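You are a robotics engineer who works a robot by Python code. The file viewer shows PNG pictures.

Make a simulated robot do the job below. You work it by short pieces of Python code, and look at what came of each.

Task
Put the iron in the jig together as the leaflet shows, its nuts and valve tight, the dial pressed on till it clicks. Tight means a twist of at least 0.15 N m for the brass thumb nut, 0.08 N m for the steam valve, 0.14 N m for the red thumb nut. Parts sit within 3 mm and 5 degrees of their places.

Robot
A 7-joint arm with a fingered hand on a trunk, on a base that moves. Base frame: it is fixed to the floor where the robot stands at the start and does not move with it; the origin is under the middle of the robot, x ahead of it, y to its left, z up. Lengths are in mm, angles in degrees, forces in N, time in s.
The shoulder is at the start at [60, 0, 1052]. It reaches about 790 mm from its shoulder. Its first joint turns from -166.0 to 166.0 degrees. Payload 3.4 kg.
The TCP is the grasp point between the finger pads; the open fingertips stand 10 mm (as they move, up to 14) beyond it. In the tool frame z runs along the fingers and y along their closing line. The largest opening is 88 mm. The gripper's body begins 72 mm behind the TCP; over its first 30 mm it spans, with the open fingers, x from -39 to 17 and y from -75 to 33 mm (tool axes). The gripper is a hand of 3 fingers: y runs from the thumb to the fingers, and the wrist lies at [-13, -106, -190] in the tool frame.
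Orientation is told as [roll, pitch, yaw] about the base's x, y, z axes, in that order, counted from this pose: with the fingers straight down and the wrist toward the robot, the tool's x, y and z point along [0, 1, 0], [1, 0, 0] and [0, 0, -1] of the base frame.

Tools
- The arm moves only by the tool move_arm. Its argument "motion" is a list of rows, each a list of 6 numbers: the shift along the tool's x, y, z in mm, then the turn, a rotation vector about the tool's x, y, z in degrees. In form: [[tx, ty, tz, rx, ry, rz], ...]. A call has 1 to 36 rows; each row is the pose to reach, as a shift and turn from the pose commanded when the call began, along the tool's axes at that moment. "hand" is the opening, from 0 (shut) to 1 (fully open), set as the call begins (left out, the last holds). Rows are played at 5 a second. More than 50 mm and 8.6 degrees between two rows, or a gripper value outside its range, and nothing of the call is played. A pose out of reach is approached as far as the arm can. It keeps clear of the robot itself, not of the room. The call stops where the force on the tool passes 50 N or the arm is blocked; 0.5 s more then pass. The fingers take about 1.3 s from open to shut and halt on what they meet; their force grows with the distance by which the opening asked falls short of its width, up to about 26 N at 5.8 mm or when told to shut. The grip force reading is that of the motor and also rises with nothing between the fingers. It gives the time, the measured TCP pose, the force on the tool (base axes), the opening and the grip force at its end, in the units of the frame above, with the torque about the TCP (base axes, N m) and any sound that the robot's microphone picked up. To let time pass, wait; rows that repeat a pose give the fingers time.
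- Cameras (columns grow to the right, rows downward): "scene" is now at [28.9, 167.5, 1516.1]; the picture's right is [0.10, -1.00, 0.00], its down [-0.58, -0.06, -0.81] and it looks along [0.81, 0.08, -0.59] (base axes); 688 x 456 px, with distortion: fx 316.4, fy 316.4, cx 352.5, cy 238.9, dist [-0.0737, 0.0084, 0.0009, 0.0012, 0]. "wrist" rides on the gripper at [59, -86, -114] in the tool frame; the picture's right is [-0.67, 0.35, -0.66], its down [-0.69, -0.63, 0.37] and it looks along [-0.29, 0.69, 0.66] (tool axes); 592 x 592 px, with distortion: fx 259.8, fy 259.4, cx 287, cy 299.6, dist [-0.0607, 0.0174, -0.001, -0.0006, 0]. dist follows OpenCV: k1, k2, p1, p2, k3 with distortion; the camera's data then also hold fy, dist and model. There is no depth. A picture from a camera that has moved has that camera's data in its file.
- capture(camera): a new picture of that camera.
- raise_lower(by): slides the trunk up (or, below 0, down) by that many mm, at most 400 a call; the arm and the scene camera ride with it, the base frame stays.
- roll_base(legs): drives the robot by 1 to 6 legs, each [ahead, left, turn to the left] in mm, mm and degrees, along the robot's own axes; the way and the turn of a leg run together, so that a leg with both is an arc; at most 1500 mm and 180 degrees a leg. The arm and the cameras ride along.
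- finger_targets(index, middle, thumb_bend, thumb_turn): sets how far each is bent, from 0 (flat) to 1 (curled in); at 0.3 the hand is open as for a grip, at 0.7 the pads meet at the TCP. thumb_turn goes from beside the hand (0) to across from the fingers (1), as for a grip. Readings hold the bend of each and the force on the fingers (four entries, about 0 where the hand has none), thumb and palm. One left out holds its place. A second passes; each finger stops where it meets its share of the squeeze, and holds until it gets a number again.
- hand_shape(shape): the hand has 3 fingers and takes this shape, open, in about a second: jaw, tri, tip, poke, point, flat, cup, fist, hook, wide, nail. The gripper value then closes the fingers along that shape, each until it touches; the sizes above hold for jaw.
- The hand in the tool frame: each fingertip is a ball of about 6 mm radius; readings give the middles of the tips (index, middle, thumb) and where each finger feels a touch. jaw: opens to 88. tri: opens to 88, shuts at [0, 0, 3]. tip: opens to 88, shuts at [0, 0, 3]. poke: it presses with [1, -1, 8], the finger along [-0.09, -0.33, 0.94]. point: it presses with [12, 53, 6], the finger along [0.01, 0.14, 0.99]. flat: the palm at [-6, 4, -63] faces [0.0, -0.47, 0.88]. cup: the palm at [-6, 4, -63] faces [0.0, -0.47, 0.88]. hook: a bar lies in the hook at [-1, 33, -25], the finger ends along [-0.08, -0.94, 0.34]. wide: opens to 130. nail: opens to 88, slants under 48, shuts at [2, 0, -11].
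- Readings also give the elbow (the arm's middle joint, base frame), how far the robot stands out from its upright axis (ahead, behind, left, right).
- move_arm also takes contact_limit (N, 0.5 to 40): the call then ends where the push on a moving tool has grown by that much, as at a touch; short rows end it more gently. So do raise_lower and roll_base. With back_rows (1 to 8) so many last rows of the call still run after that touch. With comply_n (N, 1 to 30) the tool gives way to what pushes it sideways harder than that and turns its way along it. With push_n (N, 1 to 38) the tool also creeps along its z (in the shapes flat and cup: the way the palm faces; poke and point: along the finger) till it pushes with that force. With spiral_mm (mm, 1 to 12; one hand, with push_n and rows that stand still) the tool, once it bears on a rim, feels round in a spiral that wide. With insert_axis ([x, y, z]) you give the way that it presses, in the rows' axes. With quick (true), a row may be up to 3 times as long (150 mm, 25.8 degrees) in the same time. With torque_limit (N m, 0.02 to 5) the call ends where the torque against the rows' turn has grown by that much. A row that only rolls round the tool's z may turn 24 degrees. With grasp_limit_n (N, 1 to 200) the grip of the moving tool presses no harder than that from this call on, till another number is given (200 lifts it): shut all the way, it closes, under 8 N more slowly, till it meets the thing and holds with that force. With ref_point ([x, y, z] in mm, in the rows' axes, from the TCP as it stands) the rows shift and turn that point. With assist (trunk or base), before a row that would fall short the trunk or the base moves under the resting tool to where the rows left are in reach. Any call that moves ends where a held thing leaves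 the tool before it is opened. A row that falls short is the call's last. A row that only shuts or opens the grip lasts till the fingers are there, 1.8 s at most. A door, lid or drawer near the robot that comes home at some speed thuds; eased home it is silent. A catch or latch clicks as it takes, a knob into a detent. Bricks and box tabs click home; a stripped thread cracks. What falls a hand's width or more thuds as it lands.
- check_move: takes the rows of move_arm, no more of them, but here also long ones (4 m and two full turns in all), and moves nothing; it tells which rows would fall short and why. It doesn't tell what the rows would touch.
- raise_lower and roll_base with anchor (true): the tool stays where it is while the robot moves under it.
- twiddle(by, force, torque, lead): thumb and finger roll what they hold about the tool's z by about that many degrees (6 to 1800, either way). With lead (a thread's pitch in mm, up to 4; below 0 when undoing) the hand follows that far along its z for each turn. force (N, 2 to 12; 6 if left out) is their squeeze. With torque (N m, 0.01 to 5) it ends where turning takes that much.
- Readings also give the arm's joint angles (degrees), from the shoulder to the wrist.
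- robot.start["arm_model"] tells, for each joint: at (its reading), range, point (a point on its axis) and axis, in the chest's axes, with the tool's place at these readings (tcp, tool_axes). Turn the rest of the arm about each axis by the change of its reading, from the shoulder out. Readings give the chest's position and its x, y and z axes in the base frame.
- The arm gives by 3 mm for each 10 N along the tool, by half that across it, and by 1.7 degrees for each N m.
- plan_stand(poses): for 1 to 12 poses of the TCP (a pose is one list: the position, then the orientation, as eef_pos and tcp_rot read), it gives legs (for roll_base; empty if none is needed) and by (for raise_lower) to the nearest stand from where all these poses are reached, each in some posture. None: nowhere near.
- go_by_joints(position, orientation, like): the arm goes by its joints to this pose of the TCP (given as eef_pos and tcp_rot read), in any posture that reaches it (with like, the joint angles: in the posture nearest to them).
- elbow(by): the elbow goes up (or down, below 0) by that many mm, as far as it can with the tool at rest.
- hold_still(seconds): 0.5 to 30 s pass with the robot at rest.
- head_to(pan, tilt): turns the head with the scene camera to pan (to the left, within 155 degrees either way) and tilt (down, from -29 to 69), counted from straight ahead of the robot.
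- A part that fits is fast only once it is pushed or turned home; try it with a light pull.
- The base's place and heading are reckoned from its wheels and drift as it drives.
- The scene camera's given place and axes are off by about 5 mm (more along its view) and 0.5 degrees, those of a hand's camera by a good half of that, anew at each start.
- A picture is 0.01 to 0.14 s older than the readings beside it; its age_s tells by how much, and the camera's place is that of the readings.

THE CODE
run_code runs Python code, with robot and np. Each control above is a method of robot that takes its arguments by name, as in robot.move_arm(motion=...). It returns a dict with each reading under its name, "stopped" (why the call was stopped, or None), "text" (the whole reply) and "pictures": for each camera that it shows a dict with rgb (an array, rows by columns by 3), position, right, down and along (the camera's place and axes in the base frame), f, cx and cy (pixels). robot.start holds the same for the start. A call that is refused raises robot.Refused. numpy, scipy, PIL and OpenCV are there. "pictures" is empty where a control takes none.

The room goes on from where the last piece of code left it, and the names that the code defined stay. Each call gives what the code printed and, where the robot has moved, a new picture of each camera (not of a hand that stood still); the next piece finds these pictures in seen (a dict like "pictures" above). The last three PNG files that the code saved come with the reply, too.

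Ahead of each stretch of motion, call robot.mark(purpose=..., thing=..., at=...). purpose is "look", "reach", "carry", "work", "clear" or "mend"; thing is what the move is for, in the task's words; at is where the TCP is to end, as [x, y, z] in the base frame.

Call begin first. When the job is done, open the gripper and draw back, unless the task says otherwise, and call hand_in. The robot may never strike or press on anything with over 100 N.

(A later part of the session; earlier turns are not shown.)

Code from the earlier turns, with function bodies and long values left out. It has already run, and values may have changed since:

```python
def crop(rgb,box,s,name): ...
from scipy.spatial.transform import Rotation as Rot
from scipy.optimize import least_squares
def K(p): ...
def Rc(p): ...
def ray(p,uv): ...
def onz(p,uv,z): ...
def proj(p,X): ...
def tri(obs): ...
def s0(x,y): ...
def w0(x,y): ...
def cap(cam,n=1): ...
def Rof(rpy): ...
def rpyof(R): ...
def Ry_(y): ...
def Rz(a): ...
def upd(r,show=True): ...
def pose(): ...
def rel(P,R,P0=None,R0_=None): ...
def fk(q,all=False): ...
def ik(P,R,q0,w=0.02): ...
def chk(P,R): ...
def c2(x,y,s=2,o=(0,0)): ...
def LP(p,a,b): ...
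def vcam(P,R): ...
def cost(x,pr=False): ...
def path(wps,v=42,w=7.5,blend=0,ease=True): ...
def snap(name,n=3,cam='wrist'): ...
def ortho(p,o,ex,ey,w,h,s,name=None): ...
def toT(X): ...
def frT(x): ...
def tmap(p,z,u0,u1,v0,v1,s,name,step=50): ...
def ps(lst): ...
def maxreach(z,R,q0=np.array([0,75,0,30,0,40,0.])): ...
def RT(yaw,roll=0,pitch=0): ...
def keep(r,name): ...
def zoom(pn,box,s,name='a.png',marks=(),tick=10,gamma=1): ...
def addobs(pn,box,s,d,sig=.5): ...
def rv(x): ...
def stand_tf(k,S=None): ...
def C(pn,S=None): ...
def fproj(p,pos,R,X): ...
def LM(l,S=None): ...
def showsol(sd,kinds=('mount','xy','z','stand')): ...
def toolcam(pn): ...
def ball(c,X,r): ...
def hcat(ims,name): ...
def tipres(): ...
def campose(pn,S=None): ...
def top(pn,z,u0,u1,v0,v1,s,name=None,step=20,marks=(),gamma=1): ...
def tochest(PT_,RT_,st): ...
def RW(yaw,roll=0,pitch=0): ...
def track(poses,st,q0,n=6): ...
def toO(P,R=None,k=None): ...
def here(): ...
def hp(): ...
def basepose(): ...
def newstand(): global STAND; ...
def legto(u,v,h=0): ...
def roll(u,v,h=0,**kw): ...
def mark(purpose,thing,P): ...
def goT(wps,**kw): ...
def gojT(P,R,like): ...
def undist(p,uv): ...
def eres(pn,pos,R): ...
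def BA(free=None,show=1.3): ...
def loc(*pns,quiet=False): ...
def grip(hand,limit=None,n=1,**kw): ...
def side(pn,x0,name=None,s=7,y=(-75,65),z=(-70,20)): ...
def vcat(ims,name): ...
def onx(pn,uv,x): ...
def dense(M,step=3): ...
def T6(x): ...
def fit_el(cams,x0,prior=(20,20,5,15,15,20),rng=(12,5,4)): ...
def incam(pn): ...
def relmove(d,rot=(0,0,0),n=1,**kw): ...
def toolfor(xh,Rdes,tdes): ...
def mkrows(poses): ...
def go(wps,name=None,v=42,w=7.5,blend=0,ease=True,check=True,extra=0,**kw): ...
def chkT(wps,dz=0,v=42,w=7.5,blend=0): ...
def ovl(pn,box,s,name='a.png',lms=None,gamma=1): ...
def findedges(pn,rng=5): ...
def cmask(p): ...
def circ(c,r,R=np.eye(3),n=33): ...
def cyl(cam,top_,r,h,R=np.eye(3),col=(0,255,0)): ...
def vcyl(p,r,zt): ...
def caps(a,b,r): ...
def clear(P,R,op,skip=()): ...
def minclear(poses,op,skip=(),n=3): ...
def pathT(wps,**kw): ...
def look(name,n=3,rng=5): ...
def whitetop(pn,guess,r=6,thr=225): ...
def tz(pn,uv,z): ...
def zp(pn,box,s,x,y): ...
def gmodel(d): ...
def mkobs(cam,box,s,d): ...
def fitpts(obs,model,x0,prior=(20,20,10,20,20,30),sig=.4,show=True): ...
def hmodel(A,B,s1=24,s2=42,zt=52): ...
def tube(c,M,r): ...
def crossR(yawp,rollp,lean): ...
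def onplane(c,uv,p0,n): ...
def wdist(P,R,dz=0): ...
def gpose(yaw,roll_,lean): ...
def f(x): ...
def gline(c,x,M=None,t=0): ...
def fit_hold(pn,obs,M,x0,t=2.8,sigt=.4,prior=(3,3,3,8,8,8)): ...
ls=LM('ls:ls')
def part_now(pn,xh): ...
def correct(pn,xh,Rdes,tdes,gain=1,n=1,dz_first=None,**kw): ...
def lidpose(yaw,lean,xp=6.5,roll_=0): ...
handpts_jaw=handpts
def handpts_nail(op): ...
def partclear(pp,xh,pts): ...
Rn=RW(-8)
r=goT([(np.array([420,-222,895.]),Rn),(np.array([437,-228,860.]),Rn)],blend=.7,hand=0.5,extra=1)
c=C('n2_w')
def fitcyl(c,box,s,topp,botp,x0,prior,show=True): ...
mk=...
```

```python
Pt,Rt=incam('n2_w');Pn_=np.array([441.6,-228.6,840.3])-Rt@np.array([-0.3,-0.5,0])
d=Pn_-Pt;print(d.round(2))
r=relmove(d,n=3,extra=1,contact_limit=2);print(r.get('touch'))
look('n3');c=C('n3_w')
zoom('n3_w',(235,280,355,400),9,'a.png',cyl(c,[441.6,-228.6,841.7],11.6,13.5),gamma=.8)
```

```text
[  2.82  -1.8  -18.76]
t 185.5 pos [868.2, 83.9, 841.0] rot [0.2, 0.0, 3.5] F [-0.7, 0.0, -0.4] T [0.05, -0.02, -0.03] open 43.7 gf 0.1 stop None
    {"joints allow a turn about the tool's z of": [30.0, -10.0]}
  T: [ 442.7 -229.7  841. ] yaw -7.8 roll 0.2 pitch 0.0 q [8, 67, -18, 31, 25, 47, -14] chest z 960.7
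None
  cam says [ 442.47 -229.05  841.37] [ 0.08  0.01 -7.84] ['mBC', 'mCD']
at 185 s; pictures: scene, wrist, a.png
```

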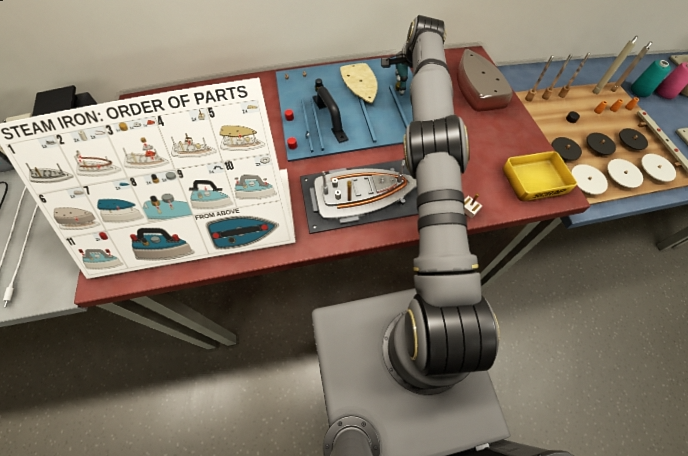

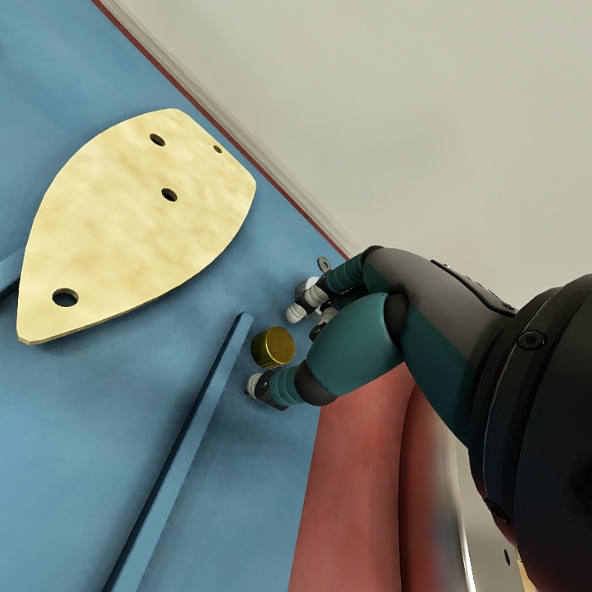

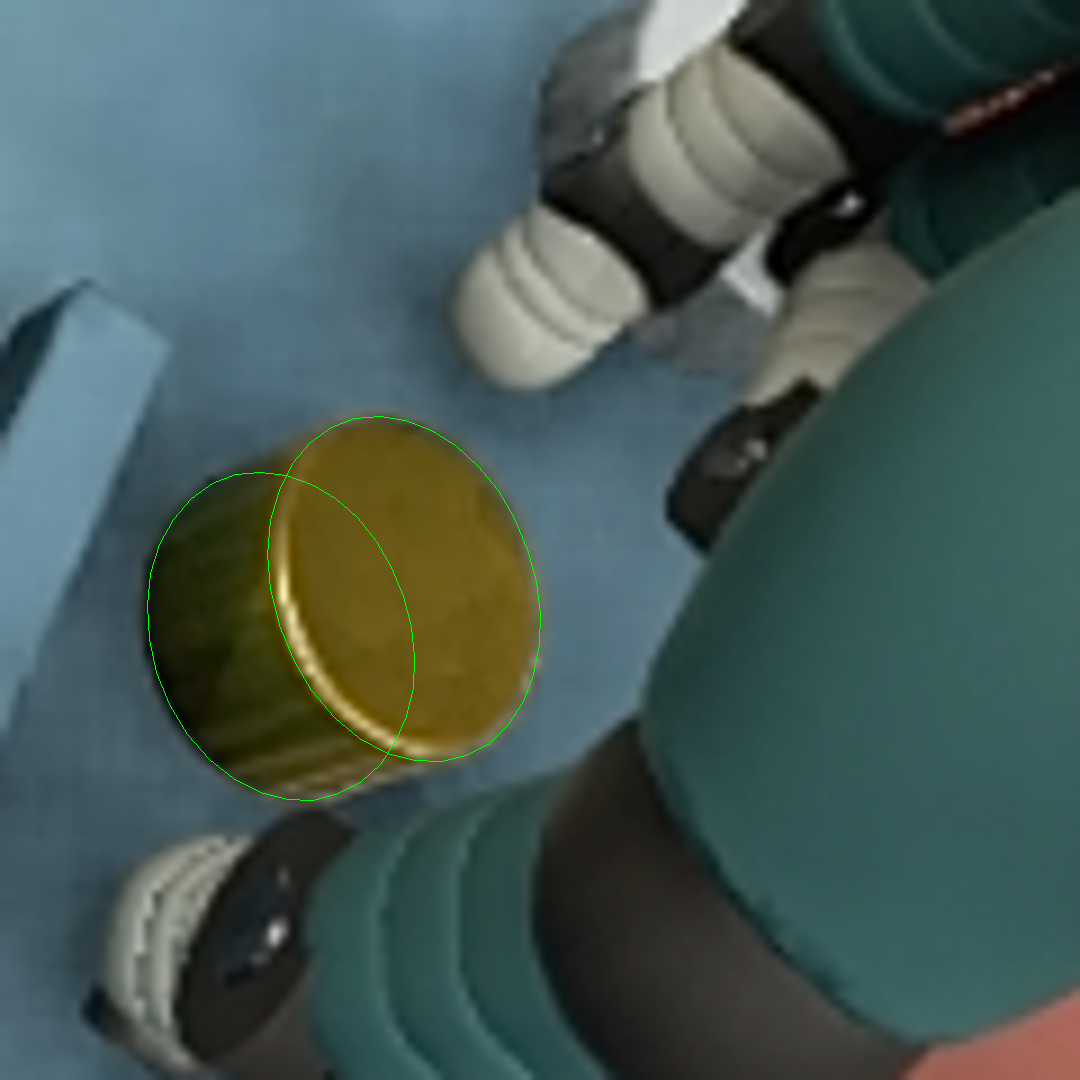

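```python
r=relmove([-0.2,0.5,-1.0],n=1)
r=grip(0,7,n=3);print(r.get('touch'))
mark('carry','brass thumb nut',[123.5,-95.6,876])
r=relmove([-5,0,20],n=3,extra=1);print(r['fingertips'],r['finger forces'],r.get('touch'))
look('n4');zoom('n4_w',(235,280,355,400),9,'a.png',gamma=.8)
```

```text
t 186.2 pos [867.1, 85.2, 841.7] rot [-0.1, -0.1, 3.4] F [-0.4, 0.1, 0.6] T [-0.01, 0.02, 0.0] open 43.7 gf 0.0 stop None
    {"joints allow a turn about the tool's z of": [30.0, -10.0]}
  T: [ 441.8 -228.2  841.7] yaw -7.9 roll -0.1 pitch -0.1 q [8, 66, -18, 32, 25, 46, -14] chest z 960.7
t 188.7 pos [867.0, 85.1, 841.4] rot [-0.1, -0.1, 3.4] F [-0.3, -0.1, -0.4] T [0.0, 0.02, 0.0] open 13.4 gf 7.6 stop None
    {'mean force': [-0.01, 0.04, 0.15], 'touch': [[1.6, 8.6, 4.1], None, [0.2, -13.2, 2.2]], "joints allow a turn about the tool's z of": [30.0, -10.0]}
  tips [[0.1, 12.0, 4.4], [-6.8, -2.7, -48.4], [-0.2, -16.4, 3.2]] ff [7.2, 0.0, 0.1, 0.0, 7.1, 0.1]
[[1.6, 8.6, 4.1], None, [0.2, -13.2, 2.2]]
t 190.0 pos [859.8, 84.0, 861.5] rot [-0.1, -0.1, 3.4] F [0.4, 0.0, -0.8] T [-0.01, -0.01, 0.0] open 13.3 gf 7.2 stop None
    {'touch': [[1.0, 8.5, 3.9], None, [0.4, -13.4, 2.4]], "joints allow a turn about the tool's z of": [30.0, -10.0]}
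  T: [ 434.4 -228.   861.5] yaw -7.9 roll -0.1 pitch -0.1 q [8, 62, -18, 36, 25, 47, -14] chest z 960.7
[[0.1, 12.0, 4.4], [-7.3, -1.9, -49.5], [-0.2, -16.4, 3.2]] [7.1, 0.0, 0.0, 0.0, 7.1, 0.0] [[1.0, 8.5, 3.9], None, [0.4, -13.4, 2.4]]
  cam says [ 434.73 -227.64  862.13] [-0.04 -0.09 -7.84] ['mBC', 'mCD']
at 190 s; pictures: scene, wrist, a.png
```

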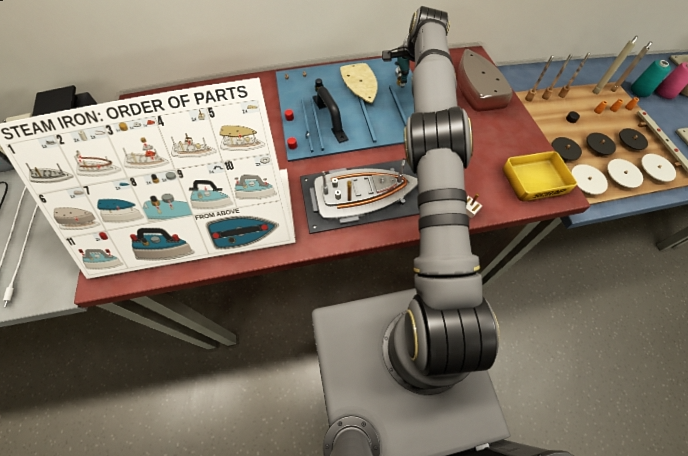

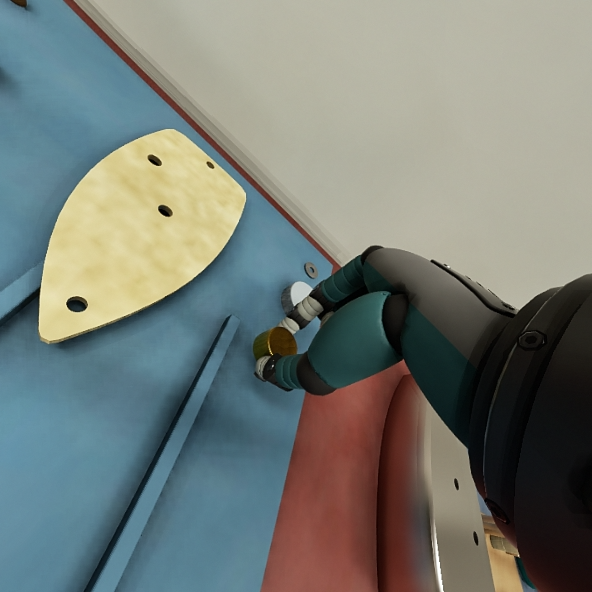

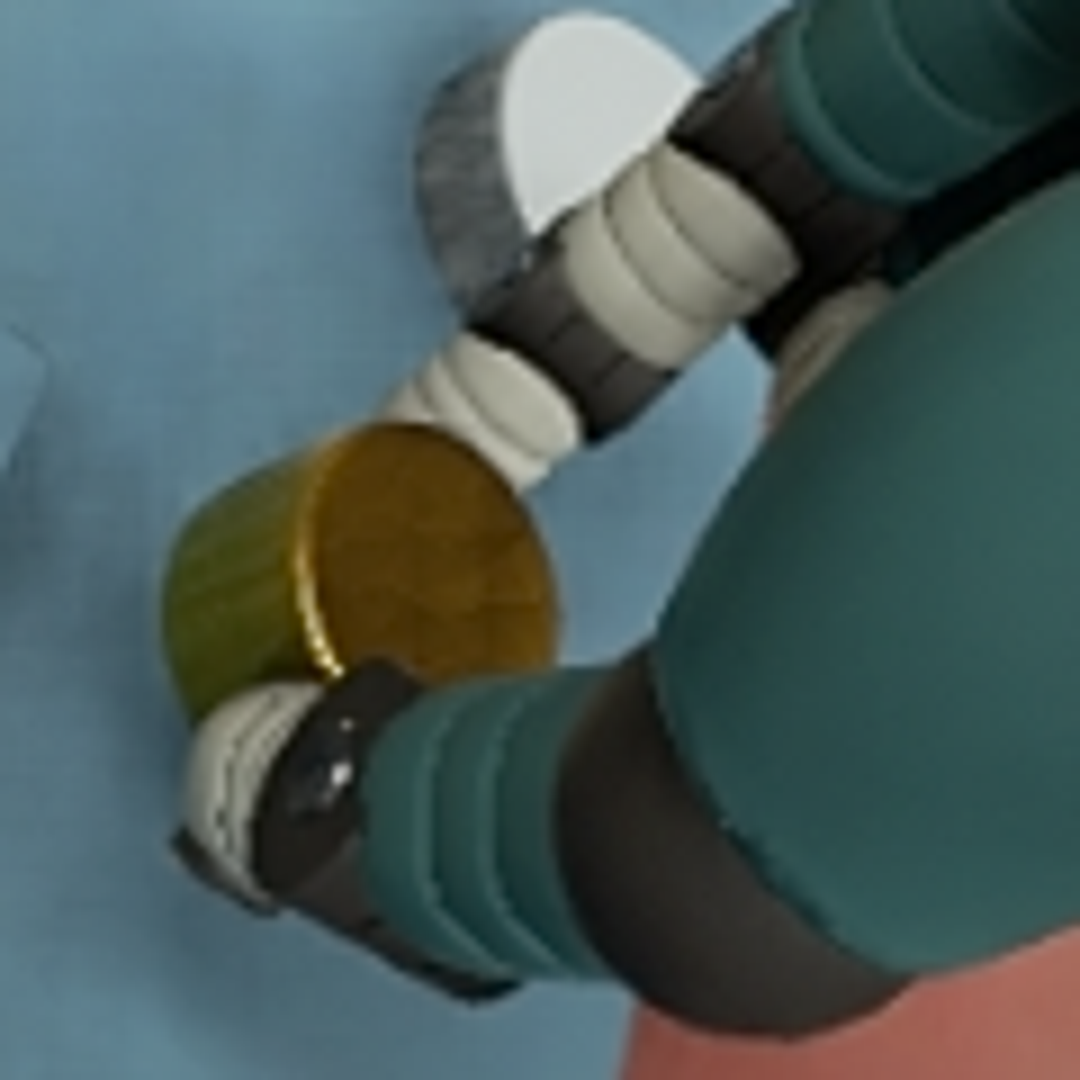

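```python
c=toolcam('n4_w')
xnh,mk=fitcyl(c,(235,280),9,[(400,424),(480,455),(540,540),(560,620),(287,540),(300,630),(315,452)],[(162,610),(180,532),(184,700)],[0.3,-2.4,12.6,11.6,-13.5,0,0],[1,.5,2,.15,.3,5,5])
zoom('n4_w',(235,280,355,400),9,'a.png',mk,gamma=.8)
Rn=RW(0);Pn_=np.array([ls[0],ls[1],ls[2]+5])-Rn@xnh[:3];print(Pn_.round(1))
wps=[(np.array([400,-205,895.]),RW(-8)),(np.array([215,-100,905.]),Rn),(Pn_+[15,3,18],Rn),(Pn_+[0,0,8],Rn),(Pn_,Rn)]
pp=pathT(wps,v=30,blend=.7);print(len(pp),minclear(pp,20,n=4),chkT(wps,v=30,blend=.7))
```

```text
cyl [  0.12  -2.25  10.73  11.58 -13.44   1.93  -0.84] rms 0.26 sd [0.43 0.48 0.69 0.14 0.26 1.28 1.2 ]
[125.8 -95.7 880.6]
14 [('ls', 10.4), ('bn', 19.4), ('lp', 23.2), ('fs2', 24.3)] every row is in reach
at 190 s; pictures: scene, wrist, a.png
```

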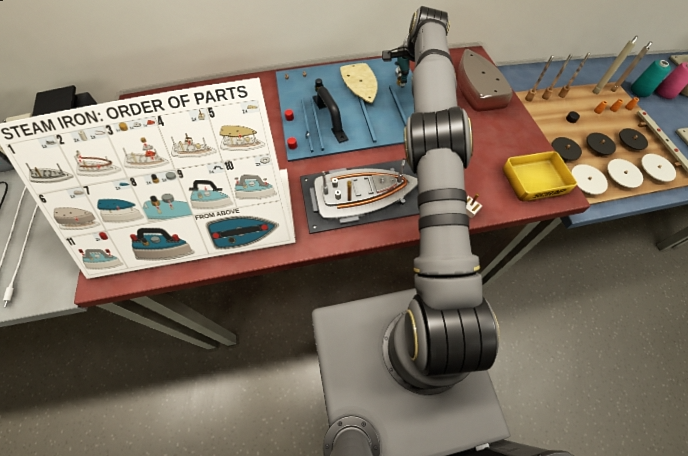

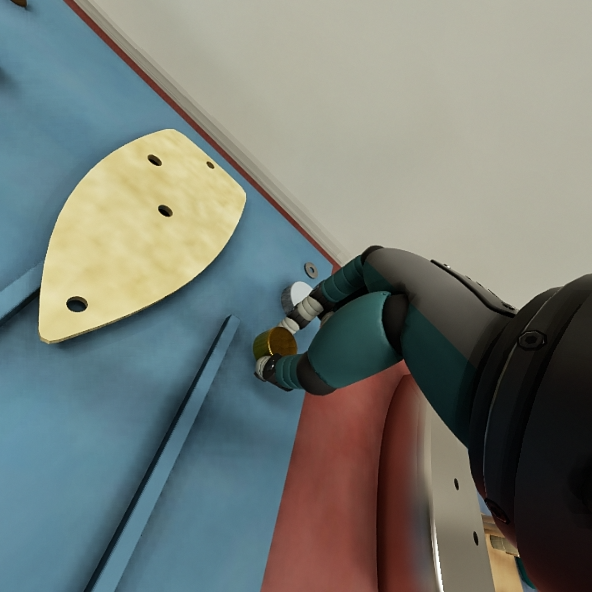

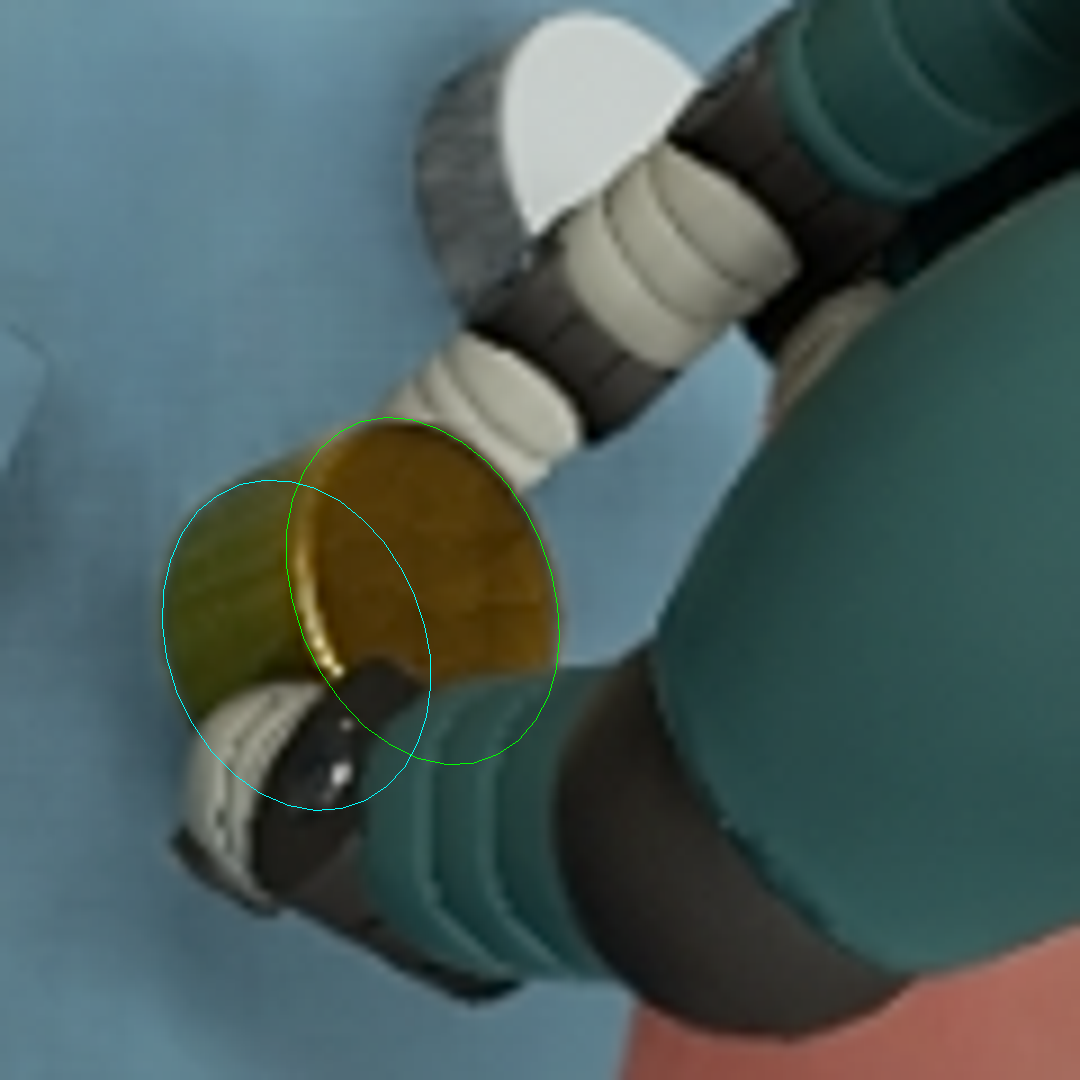

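```python
r=goT(wps,v=30,blend=.7,extra=1);print(r['fingertips'],r['finger forces'],r.get('touch'))
look('n5');c=C('n5_w');Pt,Rt=incam('n5_w');print('nut bottom',(Pt+Rt@xnh[:3]).round(2),ls)
ct=toolcam('n5_w');Rr=Rot.from_rotvec([xnh[5],xnh[6],0],degrees=True).as_matrix()
zoom('n5_w',(215,280,335,400),9,'a.png',cyl(ct,xnh[:3],xnh[3],13.4,Rr)+cyl(c,ls,3,9.6,col=(255,0,0)),gamma=1)
```

```text
t 193.9 pos [531.9, 154.6, 880.0] rot [0.0, 0.2, 10.8] F [-0.3, -0.1, -0.4] T [0.01, 0.01, 0.03] open 14.0 gf 6.7 stop None
    {'touch': [[0.4, 9.0, 3.8], None, [0.0, -13.4, 1.0]], "joints allow a turn about the tool's z of": [210.0, -210.0]}
  T: [126.6 -94.8 880. ] yaw -0.5 roll 0.0 pitch 0.2 q [-13, -16, -14, 141, -9, 18, 6] chest z 960.7
[[0.1, 12.0, 4.4], [-7.3, -1.9, -49.5], [1.1, -16.6, 2.8]] [7.3, 0.1, 0.0, 0.1, 7.3, 0.1] [[0.4, 9.0, 3.8], None, [0.0, -13.4, 1.0]]
  cam says [127.68 -94.46 881.27] [-0.02  0.13 -0.49] ['pAB', 'pBC', 'pCD', 'pDA', 'mAB', 'mDA']
nut bottom [125.4  -94.33 870.54] [123.53 -95.62 864.86]
at 194 s; pictures: scene, wrist, a.png
```

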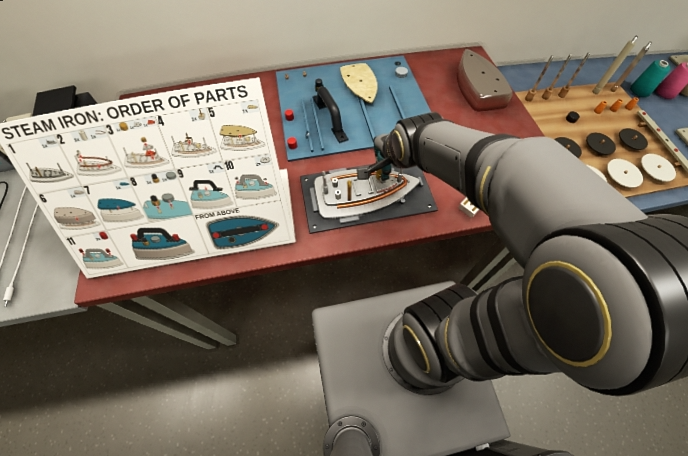

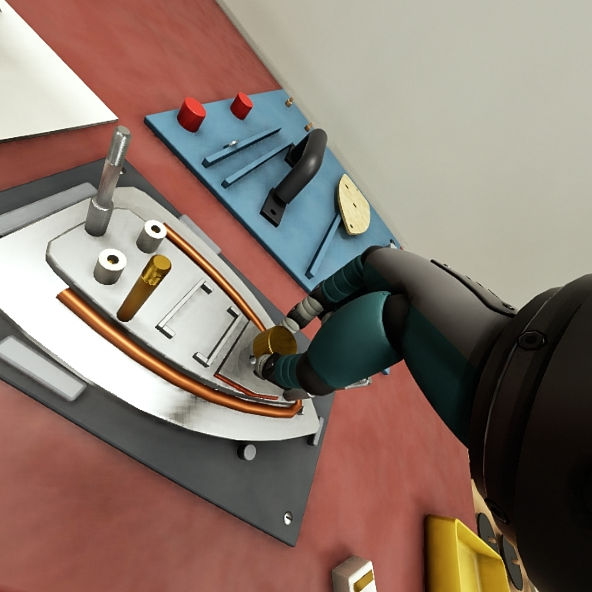

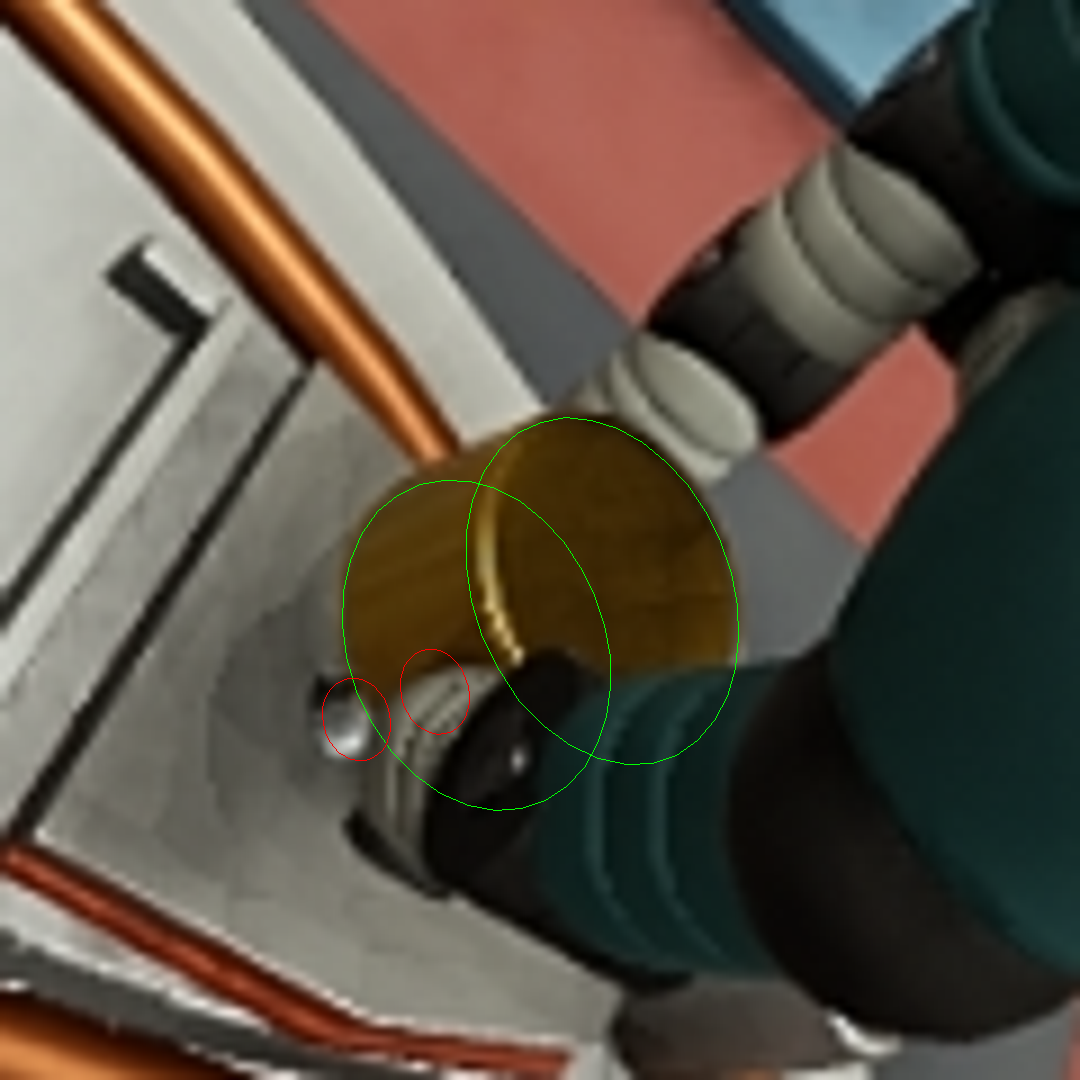

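```python
xnh,mk=fitcyl(ct,(215,280),9,[(575,411),(660,440),(720,530),(740,615),(467,540),(480,620),(495,450)],[(341,600),(360,520),(355,680)],[0.4,-2.2,11.5,11.6,-13.5,0,0],[1,.4,1.5,.12,.3,3,3])
b=Pt+Rt@xnh[:3];d=np.r_[ls[:2]-b[:2],ls[2]+1.5-b[2]];print(b.round(2),d.round(2))
r=relmove(d*[.85,.85,1],[0,0,.5],n=2,extra=1,contact_limit=2);print(r['fingertips'],r['finger forces'],r.get('touch'))
look('n6');c=C('n6_w');Pt,Rt=incam('n6_w');print('nut bottom',(Pt+Rt@xnh[:3]).round(2),ls)
Rr=Rot.from_rotvec([xnh[5],xnh[6],0],degrees=True).as_matrix()
zoom('n6_w',(215,280,335,400),9,'a.png',cyl(ct,xnh[:3],xnh[3],13.4,Rr)+cyl(c,ls,3,9.6,col=(255,0,0)),gamma=.8)
```

```text
cyl [  0.93  -2.04  10.13  11.6  -13.52   0.68   0.51] rms 0.16 sd [0.4  0.41 0.62 0.11 0.24 1.2  1.06]
[125.62 -93.52 871.14] [-2.09 -2.1  -4.78]
t 194.8 pos [531.0, 152.5, 875.9] rot [-0.1, 0.3, 11.3] F [-0.2, -1.0, -0.3] T [0.02, -0.02, 0.01] open 14.0 gf 6.8 stop None
    {'touch': [[1.2, 8.6, 4.2], None, [1.3, -13.7, 2.2]], "joints allow a turn about the tool's z of": [0.0, -210.0]}
  T: [125.3 -96.6 875.9] yaw 0.0 roll -0.1 pitch 0.3 q [-14, -16, -16, 142, -8, 17, 4] chest z 960.8
[[0.1, 12.0, 4.4], [-7.3, -1.9, -49.5], [1.1, -16.6, 2.8]] [7.2, 0.0, 0.0, 0.1, 7.4, 0.1] [[1.2, 8.6, 4.2], None, [1.3, -13.7, 2.2]]
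  cam says [126.54 -96.61 876.06] [-0.08  0.15  0.03] ['pAB', 'pBC', 'pCD', 'pDA', 'mAB', 'mDA']
nut bottom [124.47 -95.69 865.93] [123.53 -95.62 864.86]
at 195 s; pictures: scene, wrist, a.png
```

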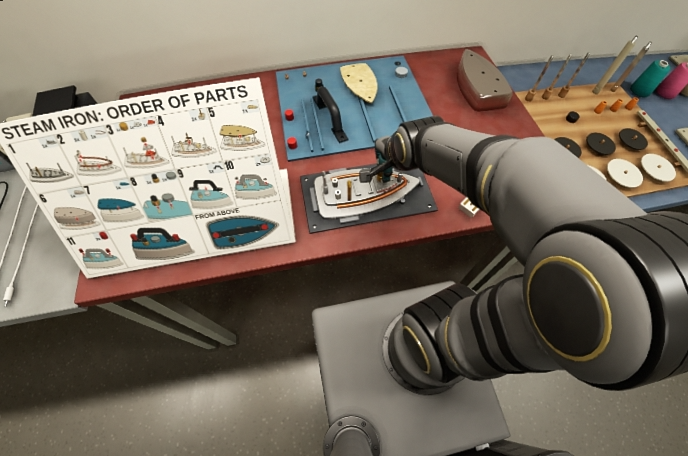

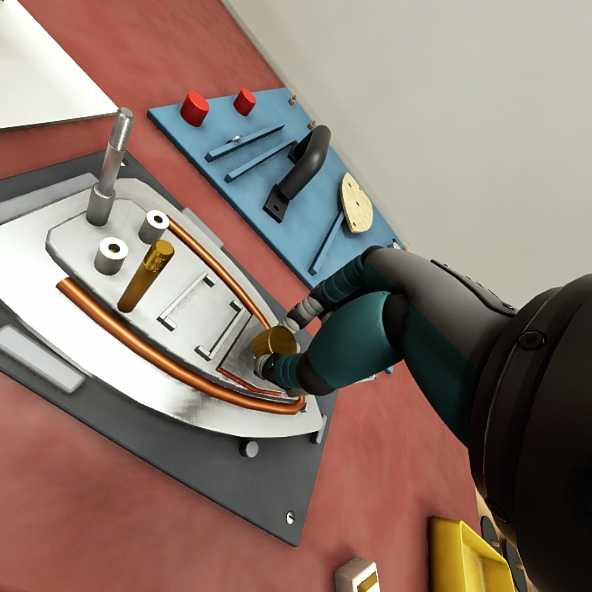

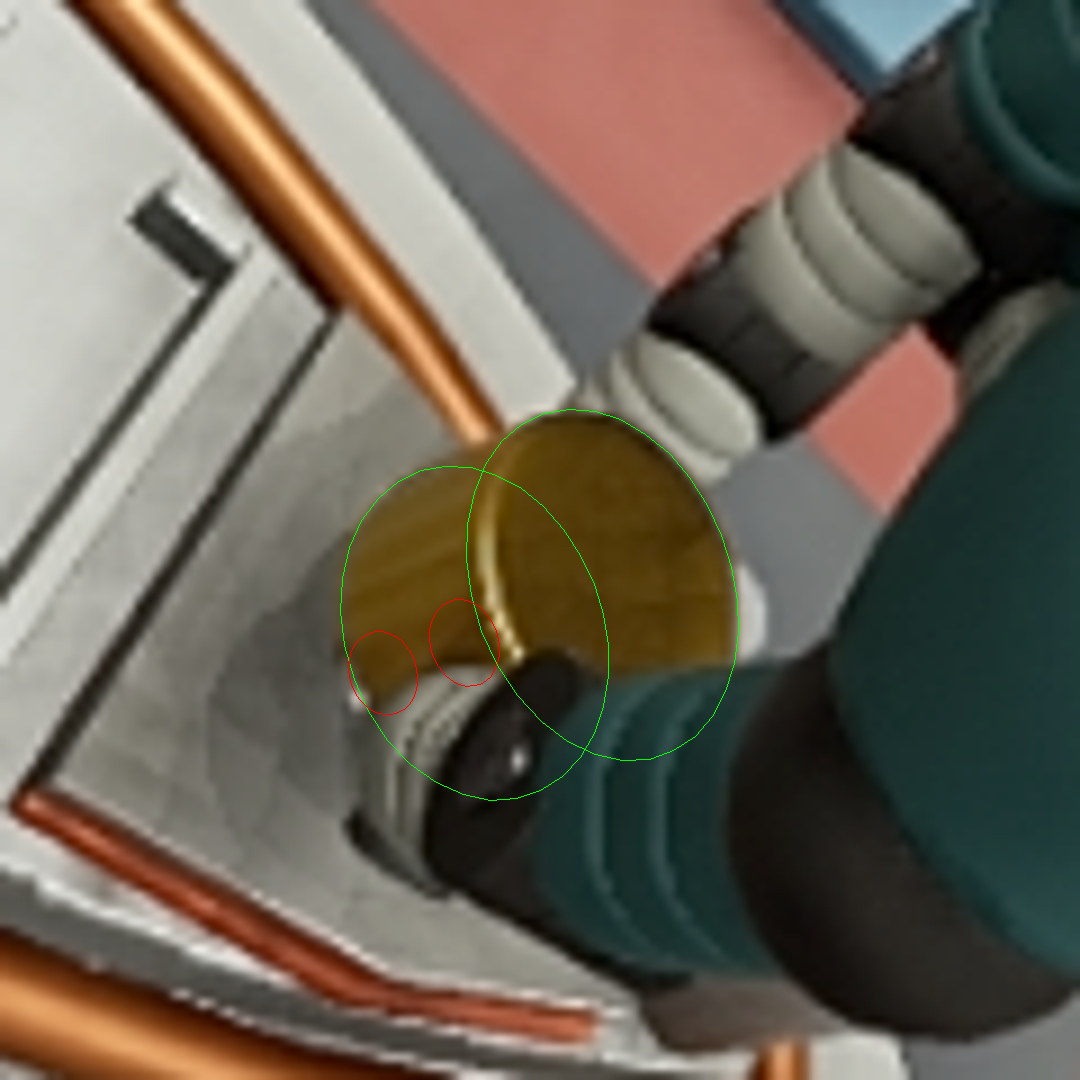

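```python
mark('work','brass thumb nut',[125.7,-96.5,866])
r=relmove([-0.7,-0.1,0],n=1)
r=relmove([0,0,-8],n=8,contact_limit=2.5);print(r['fingertips'],r['finger forces'],r.get('touch'))
look('n7');c=C('n7_w');Pt,Rt=incam('n7_w');print('nut bottom',(Pt+Rt@xnh[:3]).round(2),ls)
zoom('n7_w',(215,280,335,400),9,'a.png',cyl(ct,xnh[:3],xnh[3],13.4,Rr)+cyl(c,ls,3,9.6,col=(255,0,0)),gamma=.8)
```

```text
t 195.1 pos [530.9, 152.5, 875.9] rot [-0.2, 0.2, 11.3] F [0.0, -0.3, -1.2] T [0.02, 0.0, 0.01] open 14.0 gf 7.0 stop None
    {'touch': [[1.4, 9.1, 2.7], None, [-0.1, -12.8, 1.6]], "joints allow a turn about the tool's z of": [0.0, -210.0]}
  T: [125.2 -96.6 875.9] yaw 0.0 roll -0.2 pitch 0.2 q [-14, -16, -16, 142, -8, 17, 4] chest z 960.7
t 197.7 pos [529.9, 151.1, 869.9] rot [-0.2, 0.2, 11.3] F [-0.7, 0.6, 2.1] T [-0.01, -0.02, -0.03] open 15.0 gf 7.7 stop stopped in row 8: the force on the tool changed by as much as was asked; the commanded pose now lies on the row's line, as far along as the tool got
    {'touch': [[0.7, 9.1, 3.5], None, [0.1, -13.2, 2.1]], "joints allow a turn about the tool's z of": [0.0, 0.0], 'stopped in row 8': "the force on the tool changed by as much as was asked; the commanded pose now lies on the row's line, as far along as the tool got"}
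  T: [124.  -97.8 869.9] yaw 0.0 roll -0.2 pitch 0.2 q [-14, -15, -16, 142, -8, 16, 4] chest z 961.6
[[0.1, 12.0, 4.4], [-7.3, -1.9, -49.5], [0.8, -17.1, 1.7]] [6.9, 0.1, 0.0, 0.0, 7.5, 0.1] [[0.7, 9.1, 3.5], None, [0.1, -13.2, 2.1]]
  cam says [125.59 -96.77 869.37] [-0.08  0.05 -0.03] ['pAB', 'pBC', 'pCD', 'pDA', 'mAB', 'mDA']
nut bottom [123.54 -95.85 859.24] [123.53 -95.62 864.86]
at 198 s; pictures: scene, wrist, a.png
```

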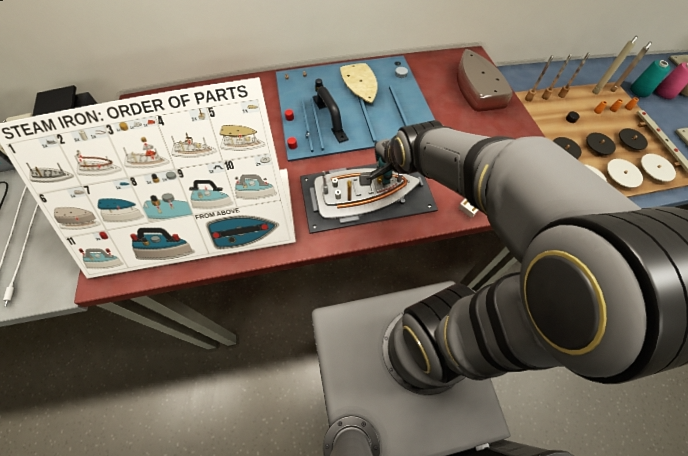

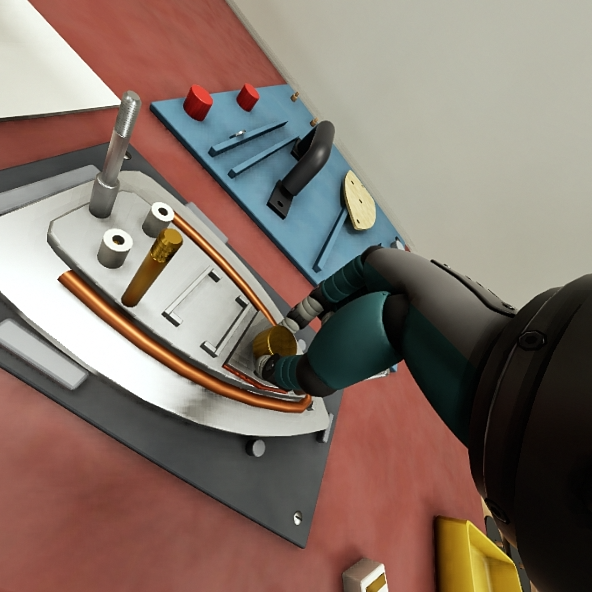

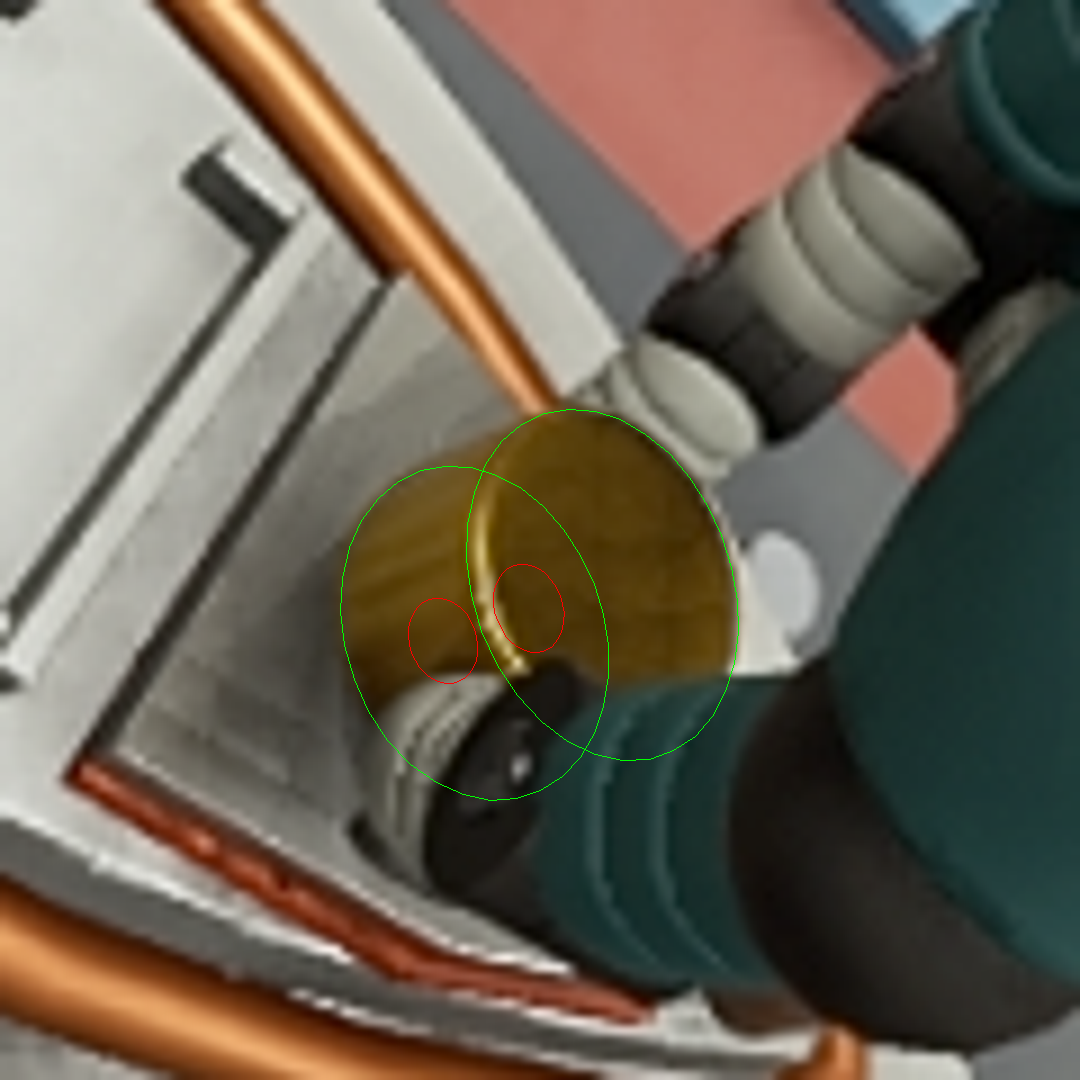

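```python
for a in (20,45,-20,-45):
    print(a,robot.check_move(motion=[[0,0,3,0,0,a*k/6] for k in range(1,7)])['text'][:200].split('\n')[0])
```

```text
20 every row is in reach
45 every row is in reach
-20 every row is in reach
-45 every row is in reach
at 198 s; pictures: scene, wrist
```

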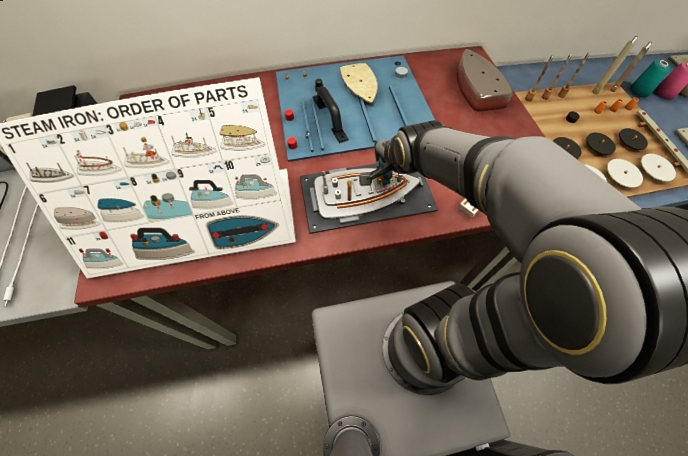

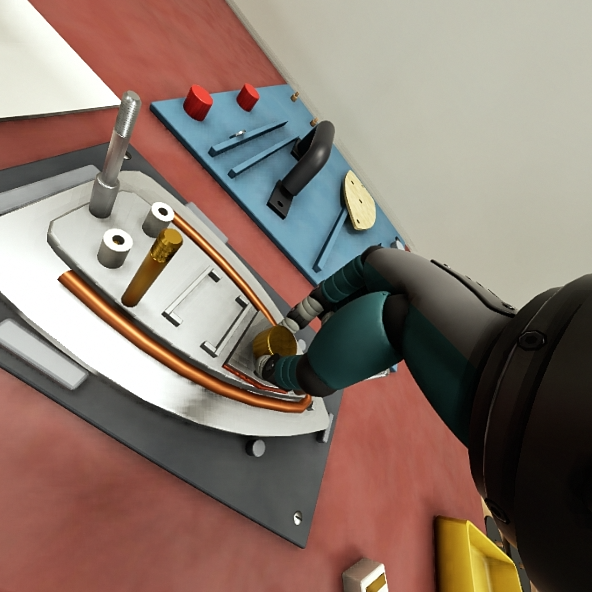

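```python
r=upd(robot.twiddle(by=720,force=7,torque=0.04,lead=1.0));print(r['text']);hp()
look('n8');c=C('n8_w')
zoom('n8_w',(215,280,335,400),9,'a.png',cyl(c,[ls[0],ls[1],859.2+13.5],11.6,13.5),gamma=.8)
```

```text
t 200.7 pos [529.6, 150.8, 869.7] rot [-0.2, 0.2, 11.3] F [0.4, 0.2, 0.3] T [0.0, 0.01, -0.02] open 22.5 gf 0.1 stop the twist at the wrist rose to the torque asked for
    {'fingers rolled': 42.0, 'strokes': 1}
time: 200.7
eef_pos: [529.6, 150.8, 869.7]
tcp_rot: [-0.2, 0.2, 11.3]
contact_force: [0.4, 0.2, 0.3]
ft_torque: [0.0, 0.01, -0.02]
opening: 22.5
grasp_force: 0.1
shape: tip
bend: [0.59, 0.96, 0.58, 1.0]
finger forces: [0.0, 0.1, 0.0, 0.1, 0.0, 0.1]
fingertips: [[-1.0, 16.5, 4.2], [-6.6, -1.9, -43.1], [1.3, -20.9, 3.5]]
joint angles: [-13.6, -15.3, -16.4, 142.5, -8.2, 15.6, 3.7]
elbow: [169.5, 61.3, 1220.1]
trunk travel left (down, up): [-435.0, 155.0]
robot x, y, heading: [138.1, 73.1, 11.4]
stands out: [435.0, 269.0, 265.0, 270.0]
chest position: [138.7, 77.1, 961.6]
chest axes: [[0.98, 0.1989, 0.0006], [-0.1989, 0.98, -0.0005], [-0.0007, 0.0004, 1.0]]
head pan, tilt: [-11.9, 62.1]
fingers rolled: 42.0
strokes: 1
stopped: the twist at the wrist rose to the torque asked for
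  T: [123.6 -98.  869.7] yaw 0.0 roll -0.2 pitch 0.2 q [-14, -15, -16, 142, -8, 16, 4] chest z 961.6
  cam says [125.18 -97.04 869.17] [-0.08  0.08  0.01] ['pAB', 'pBC', 'pCD', 'pDA', 'mAB', 'mDA']
at 201 s; pictures: scene, wrist, a.png
```

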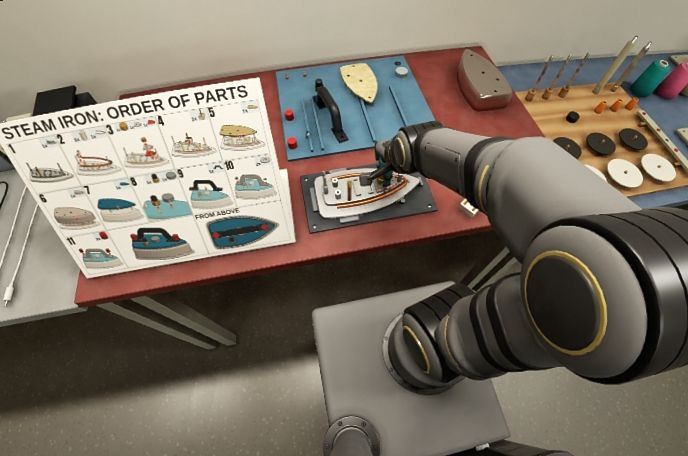

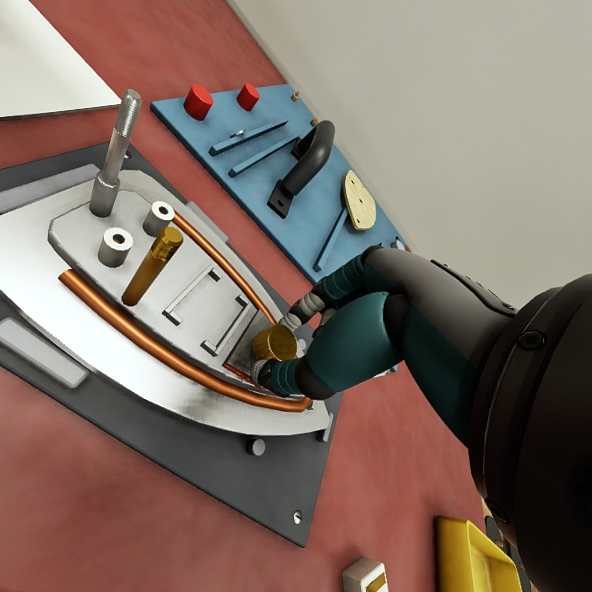

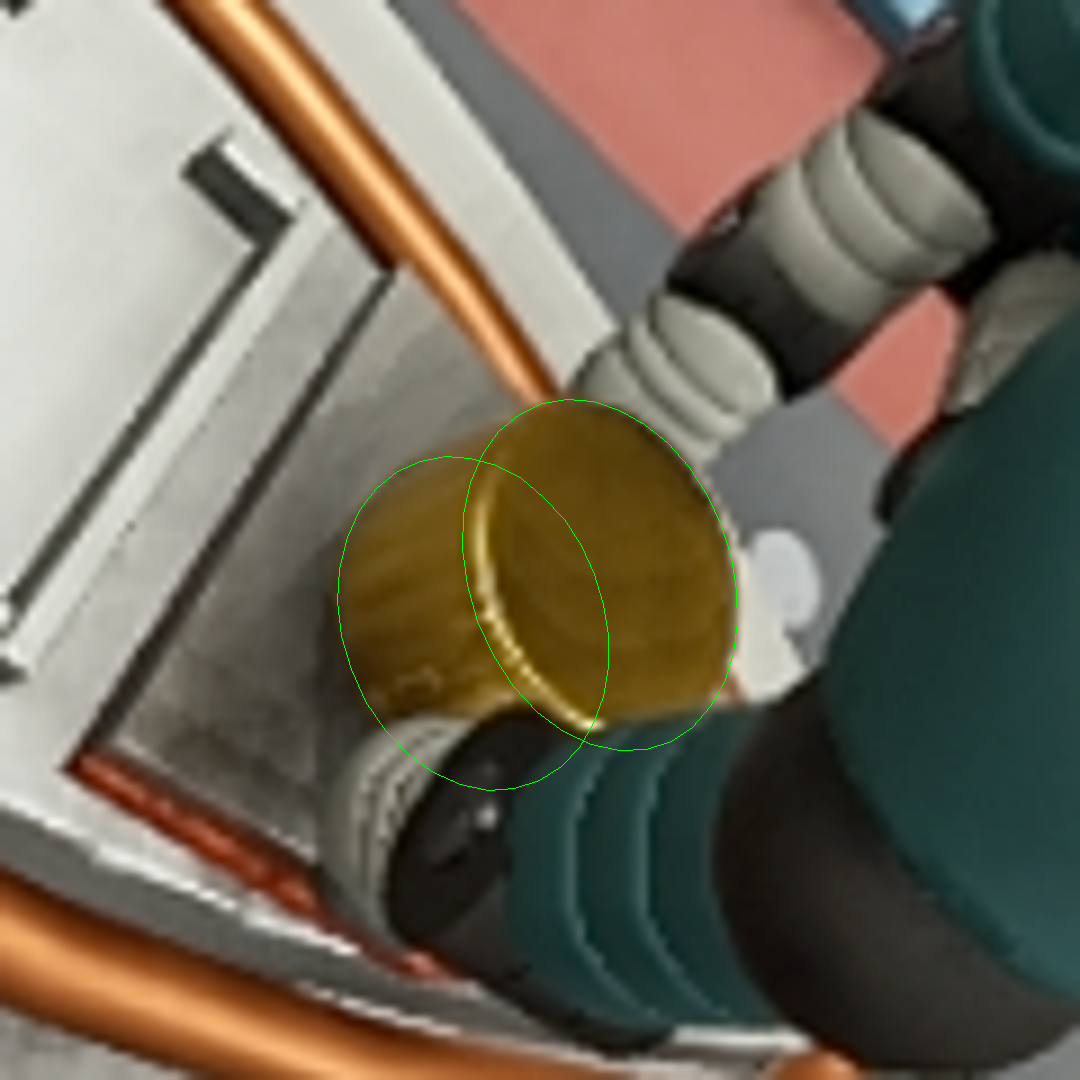

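```python
def tw(**kw):
    r=upd(robot.twiddle(**kw));print({k:v for k,v in r.items() if k in('fingertips','sound','sounds')},[l for l in r['text'].split('\n') if l.split(':')[0] not in robot.start]);hp();return r
r=tw(by=720,force=8,torque=0.1,lead=1.0)
look('n9');c=C('n9_w')
zoom('n9_w',(215,280,335,400),9,'a.png',cyl(c,[ls[0],ls[1],859.2+13.5],11.6,13.5),gamma=.8)
```

```text
t 238.7 pos [530.7, 151.4, 867.6] rot [-0.2, 0.2, 11.3] F [-1.2, -0.1, -1.2] T [-0.04, 0.01, -0.01] open 23.9 gf 0.1 stop None
    {'mean force': [-0.32, -0.34, -0.14], 'fingers rolled': 721.0, 'strokes': 18}
{'fingertips': [[6.3, 17.0, 2.7], [-6.6, -1.9, -43.1], [-5.8, -20.7, 2.7]]} ['mean force: [-0.32, -0.34, -0.14]', 'fingers rolled: 721.0', 'strokes: 18']
  T: [124.8 -97.7 867.6] yaw 0.0 roll -0.2 pitch 0.2 q [-14, -15, -16, 143, -8, 15, 4] chest z 961.6
  cam says [125.12 -96.72 867.13] [-0.06  0.13  0.02] ['pAB', 'pBC', 'pCD', 'pDA', 'mAB', 'mCD', 'mDA']
at 239 s; pictures: scene, wrist, a.png
```

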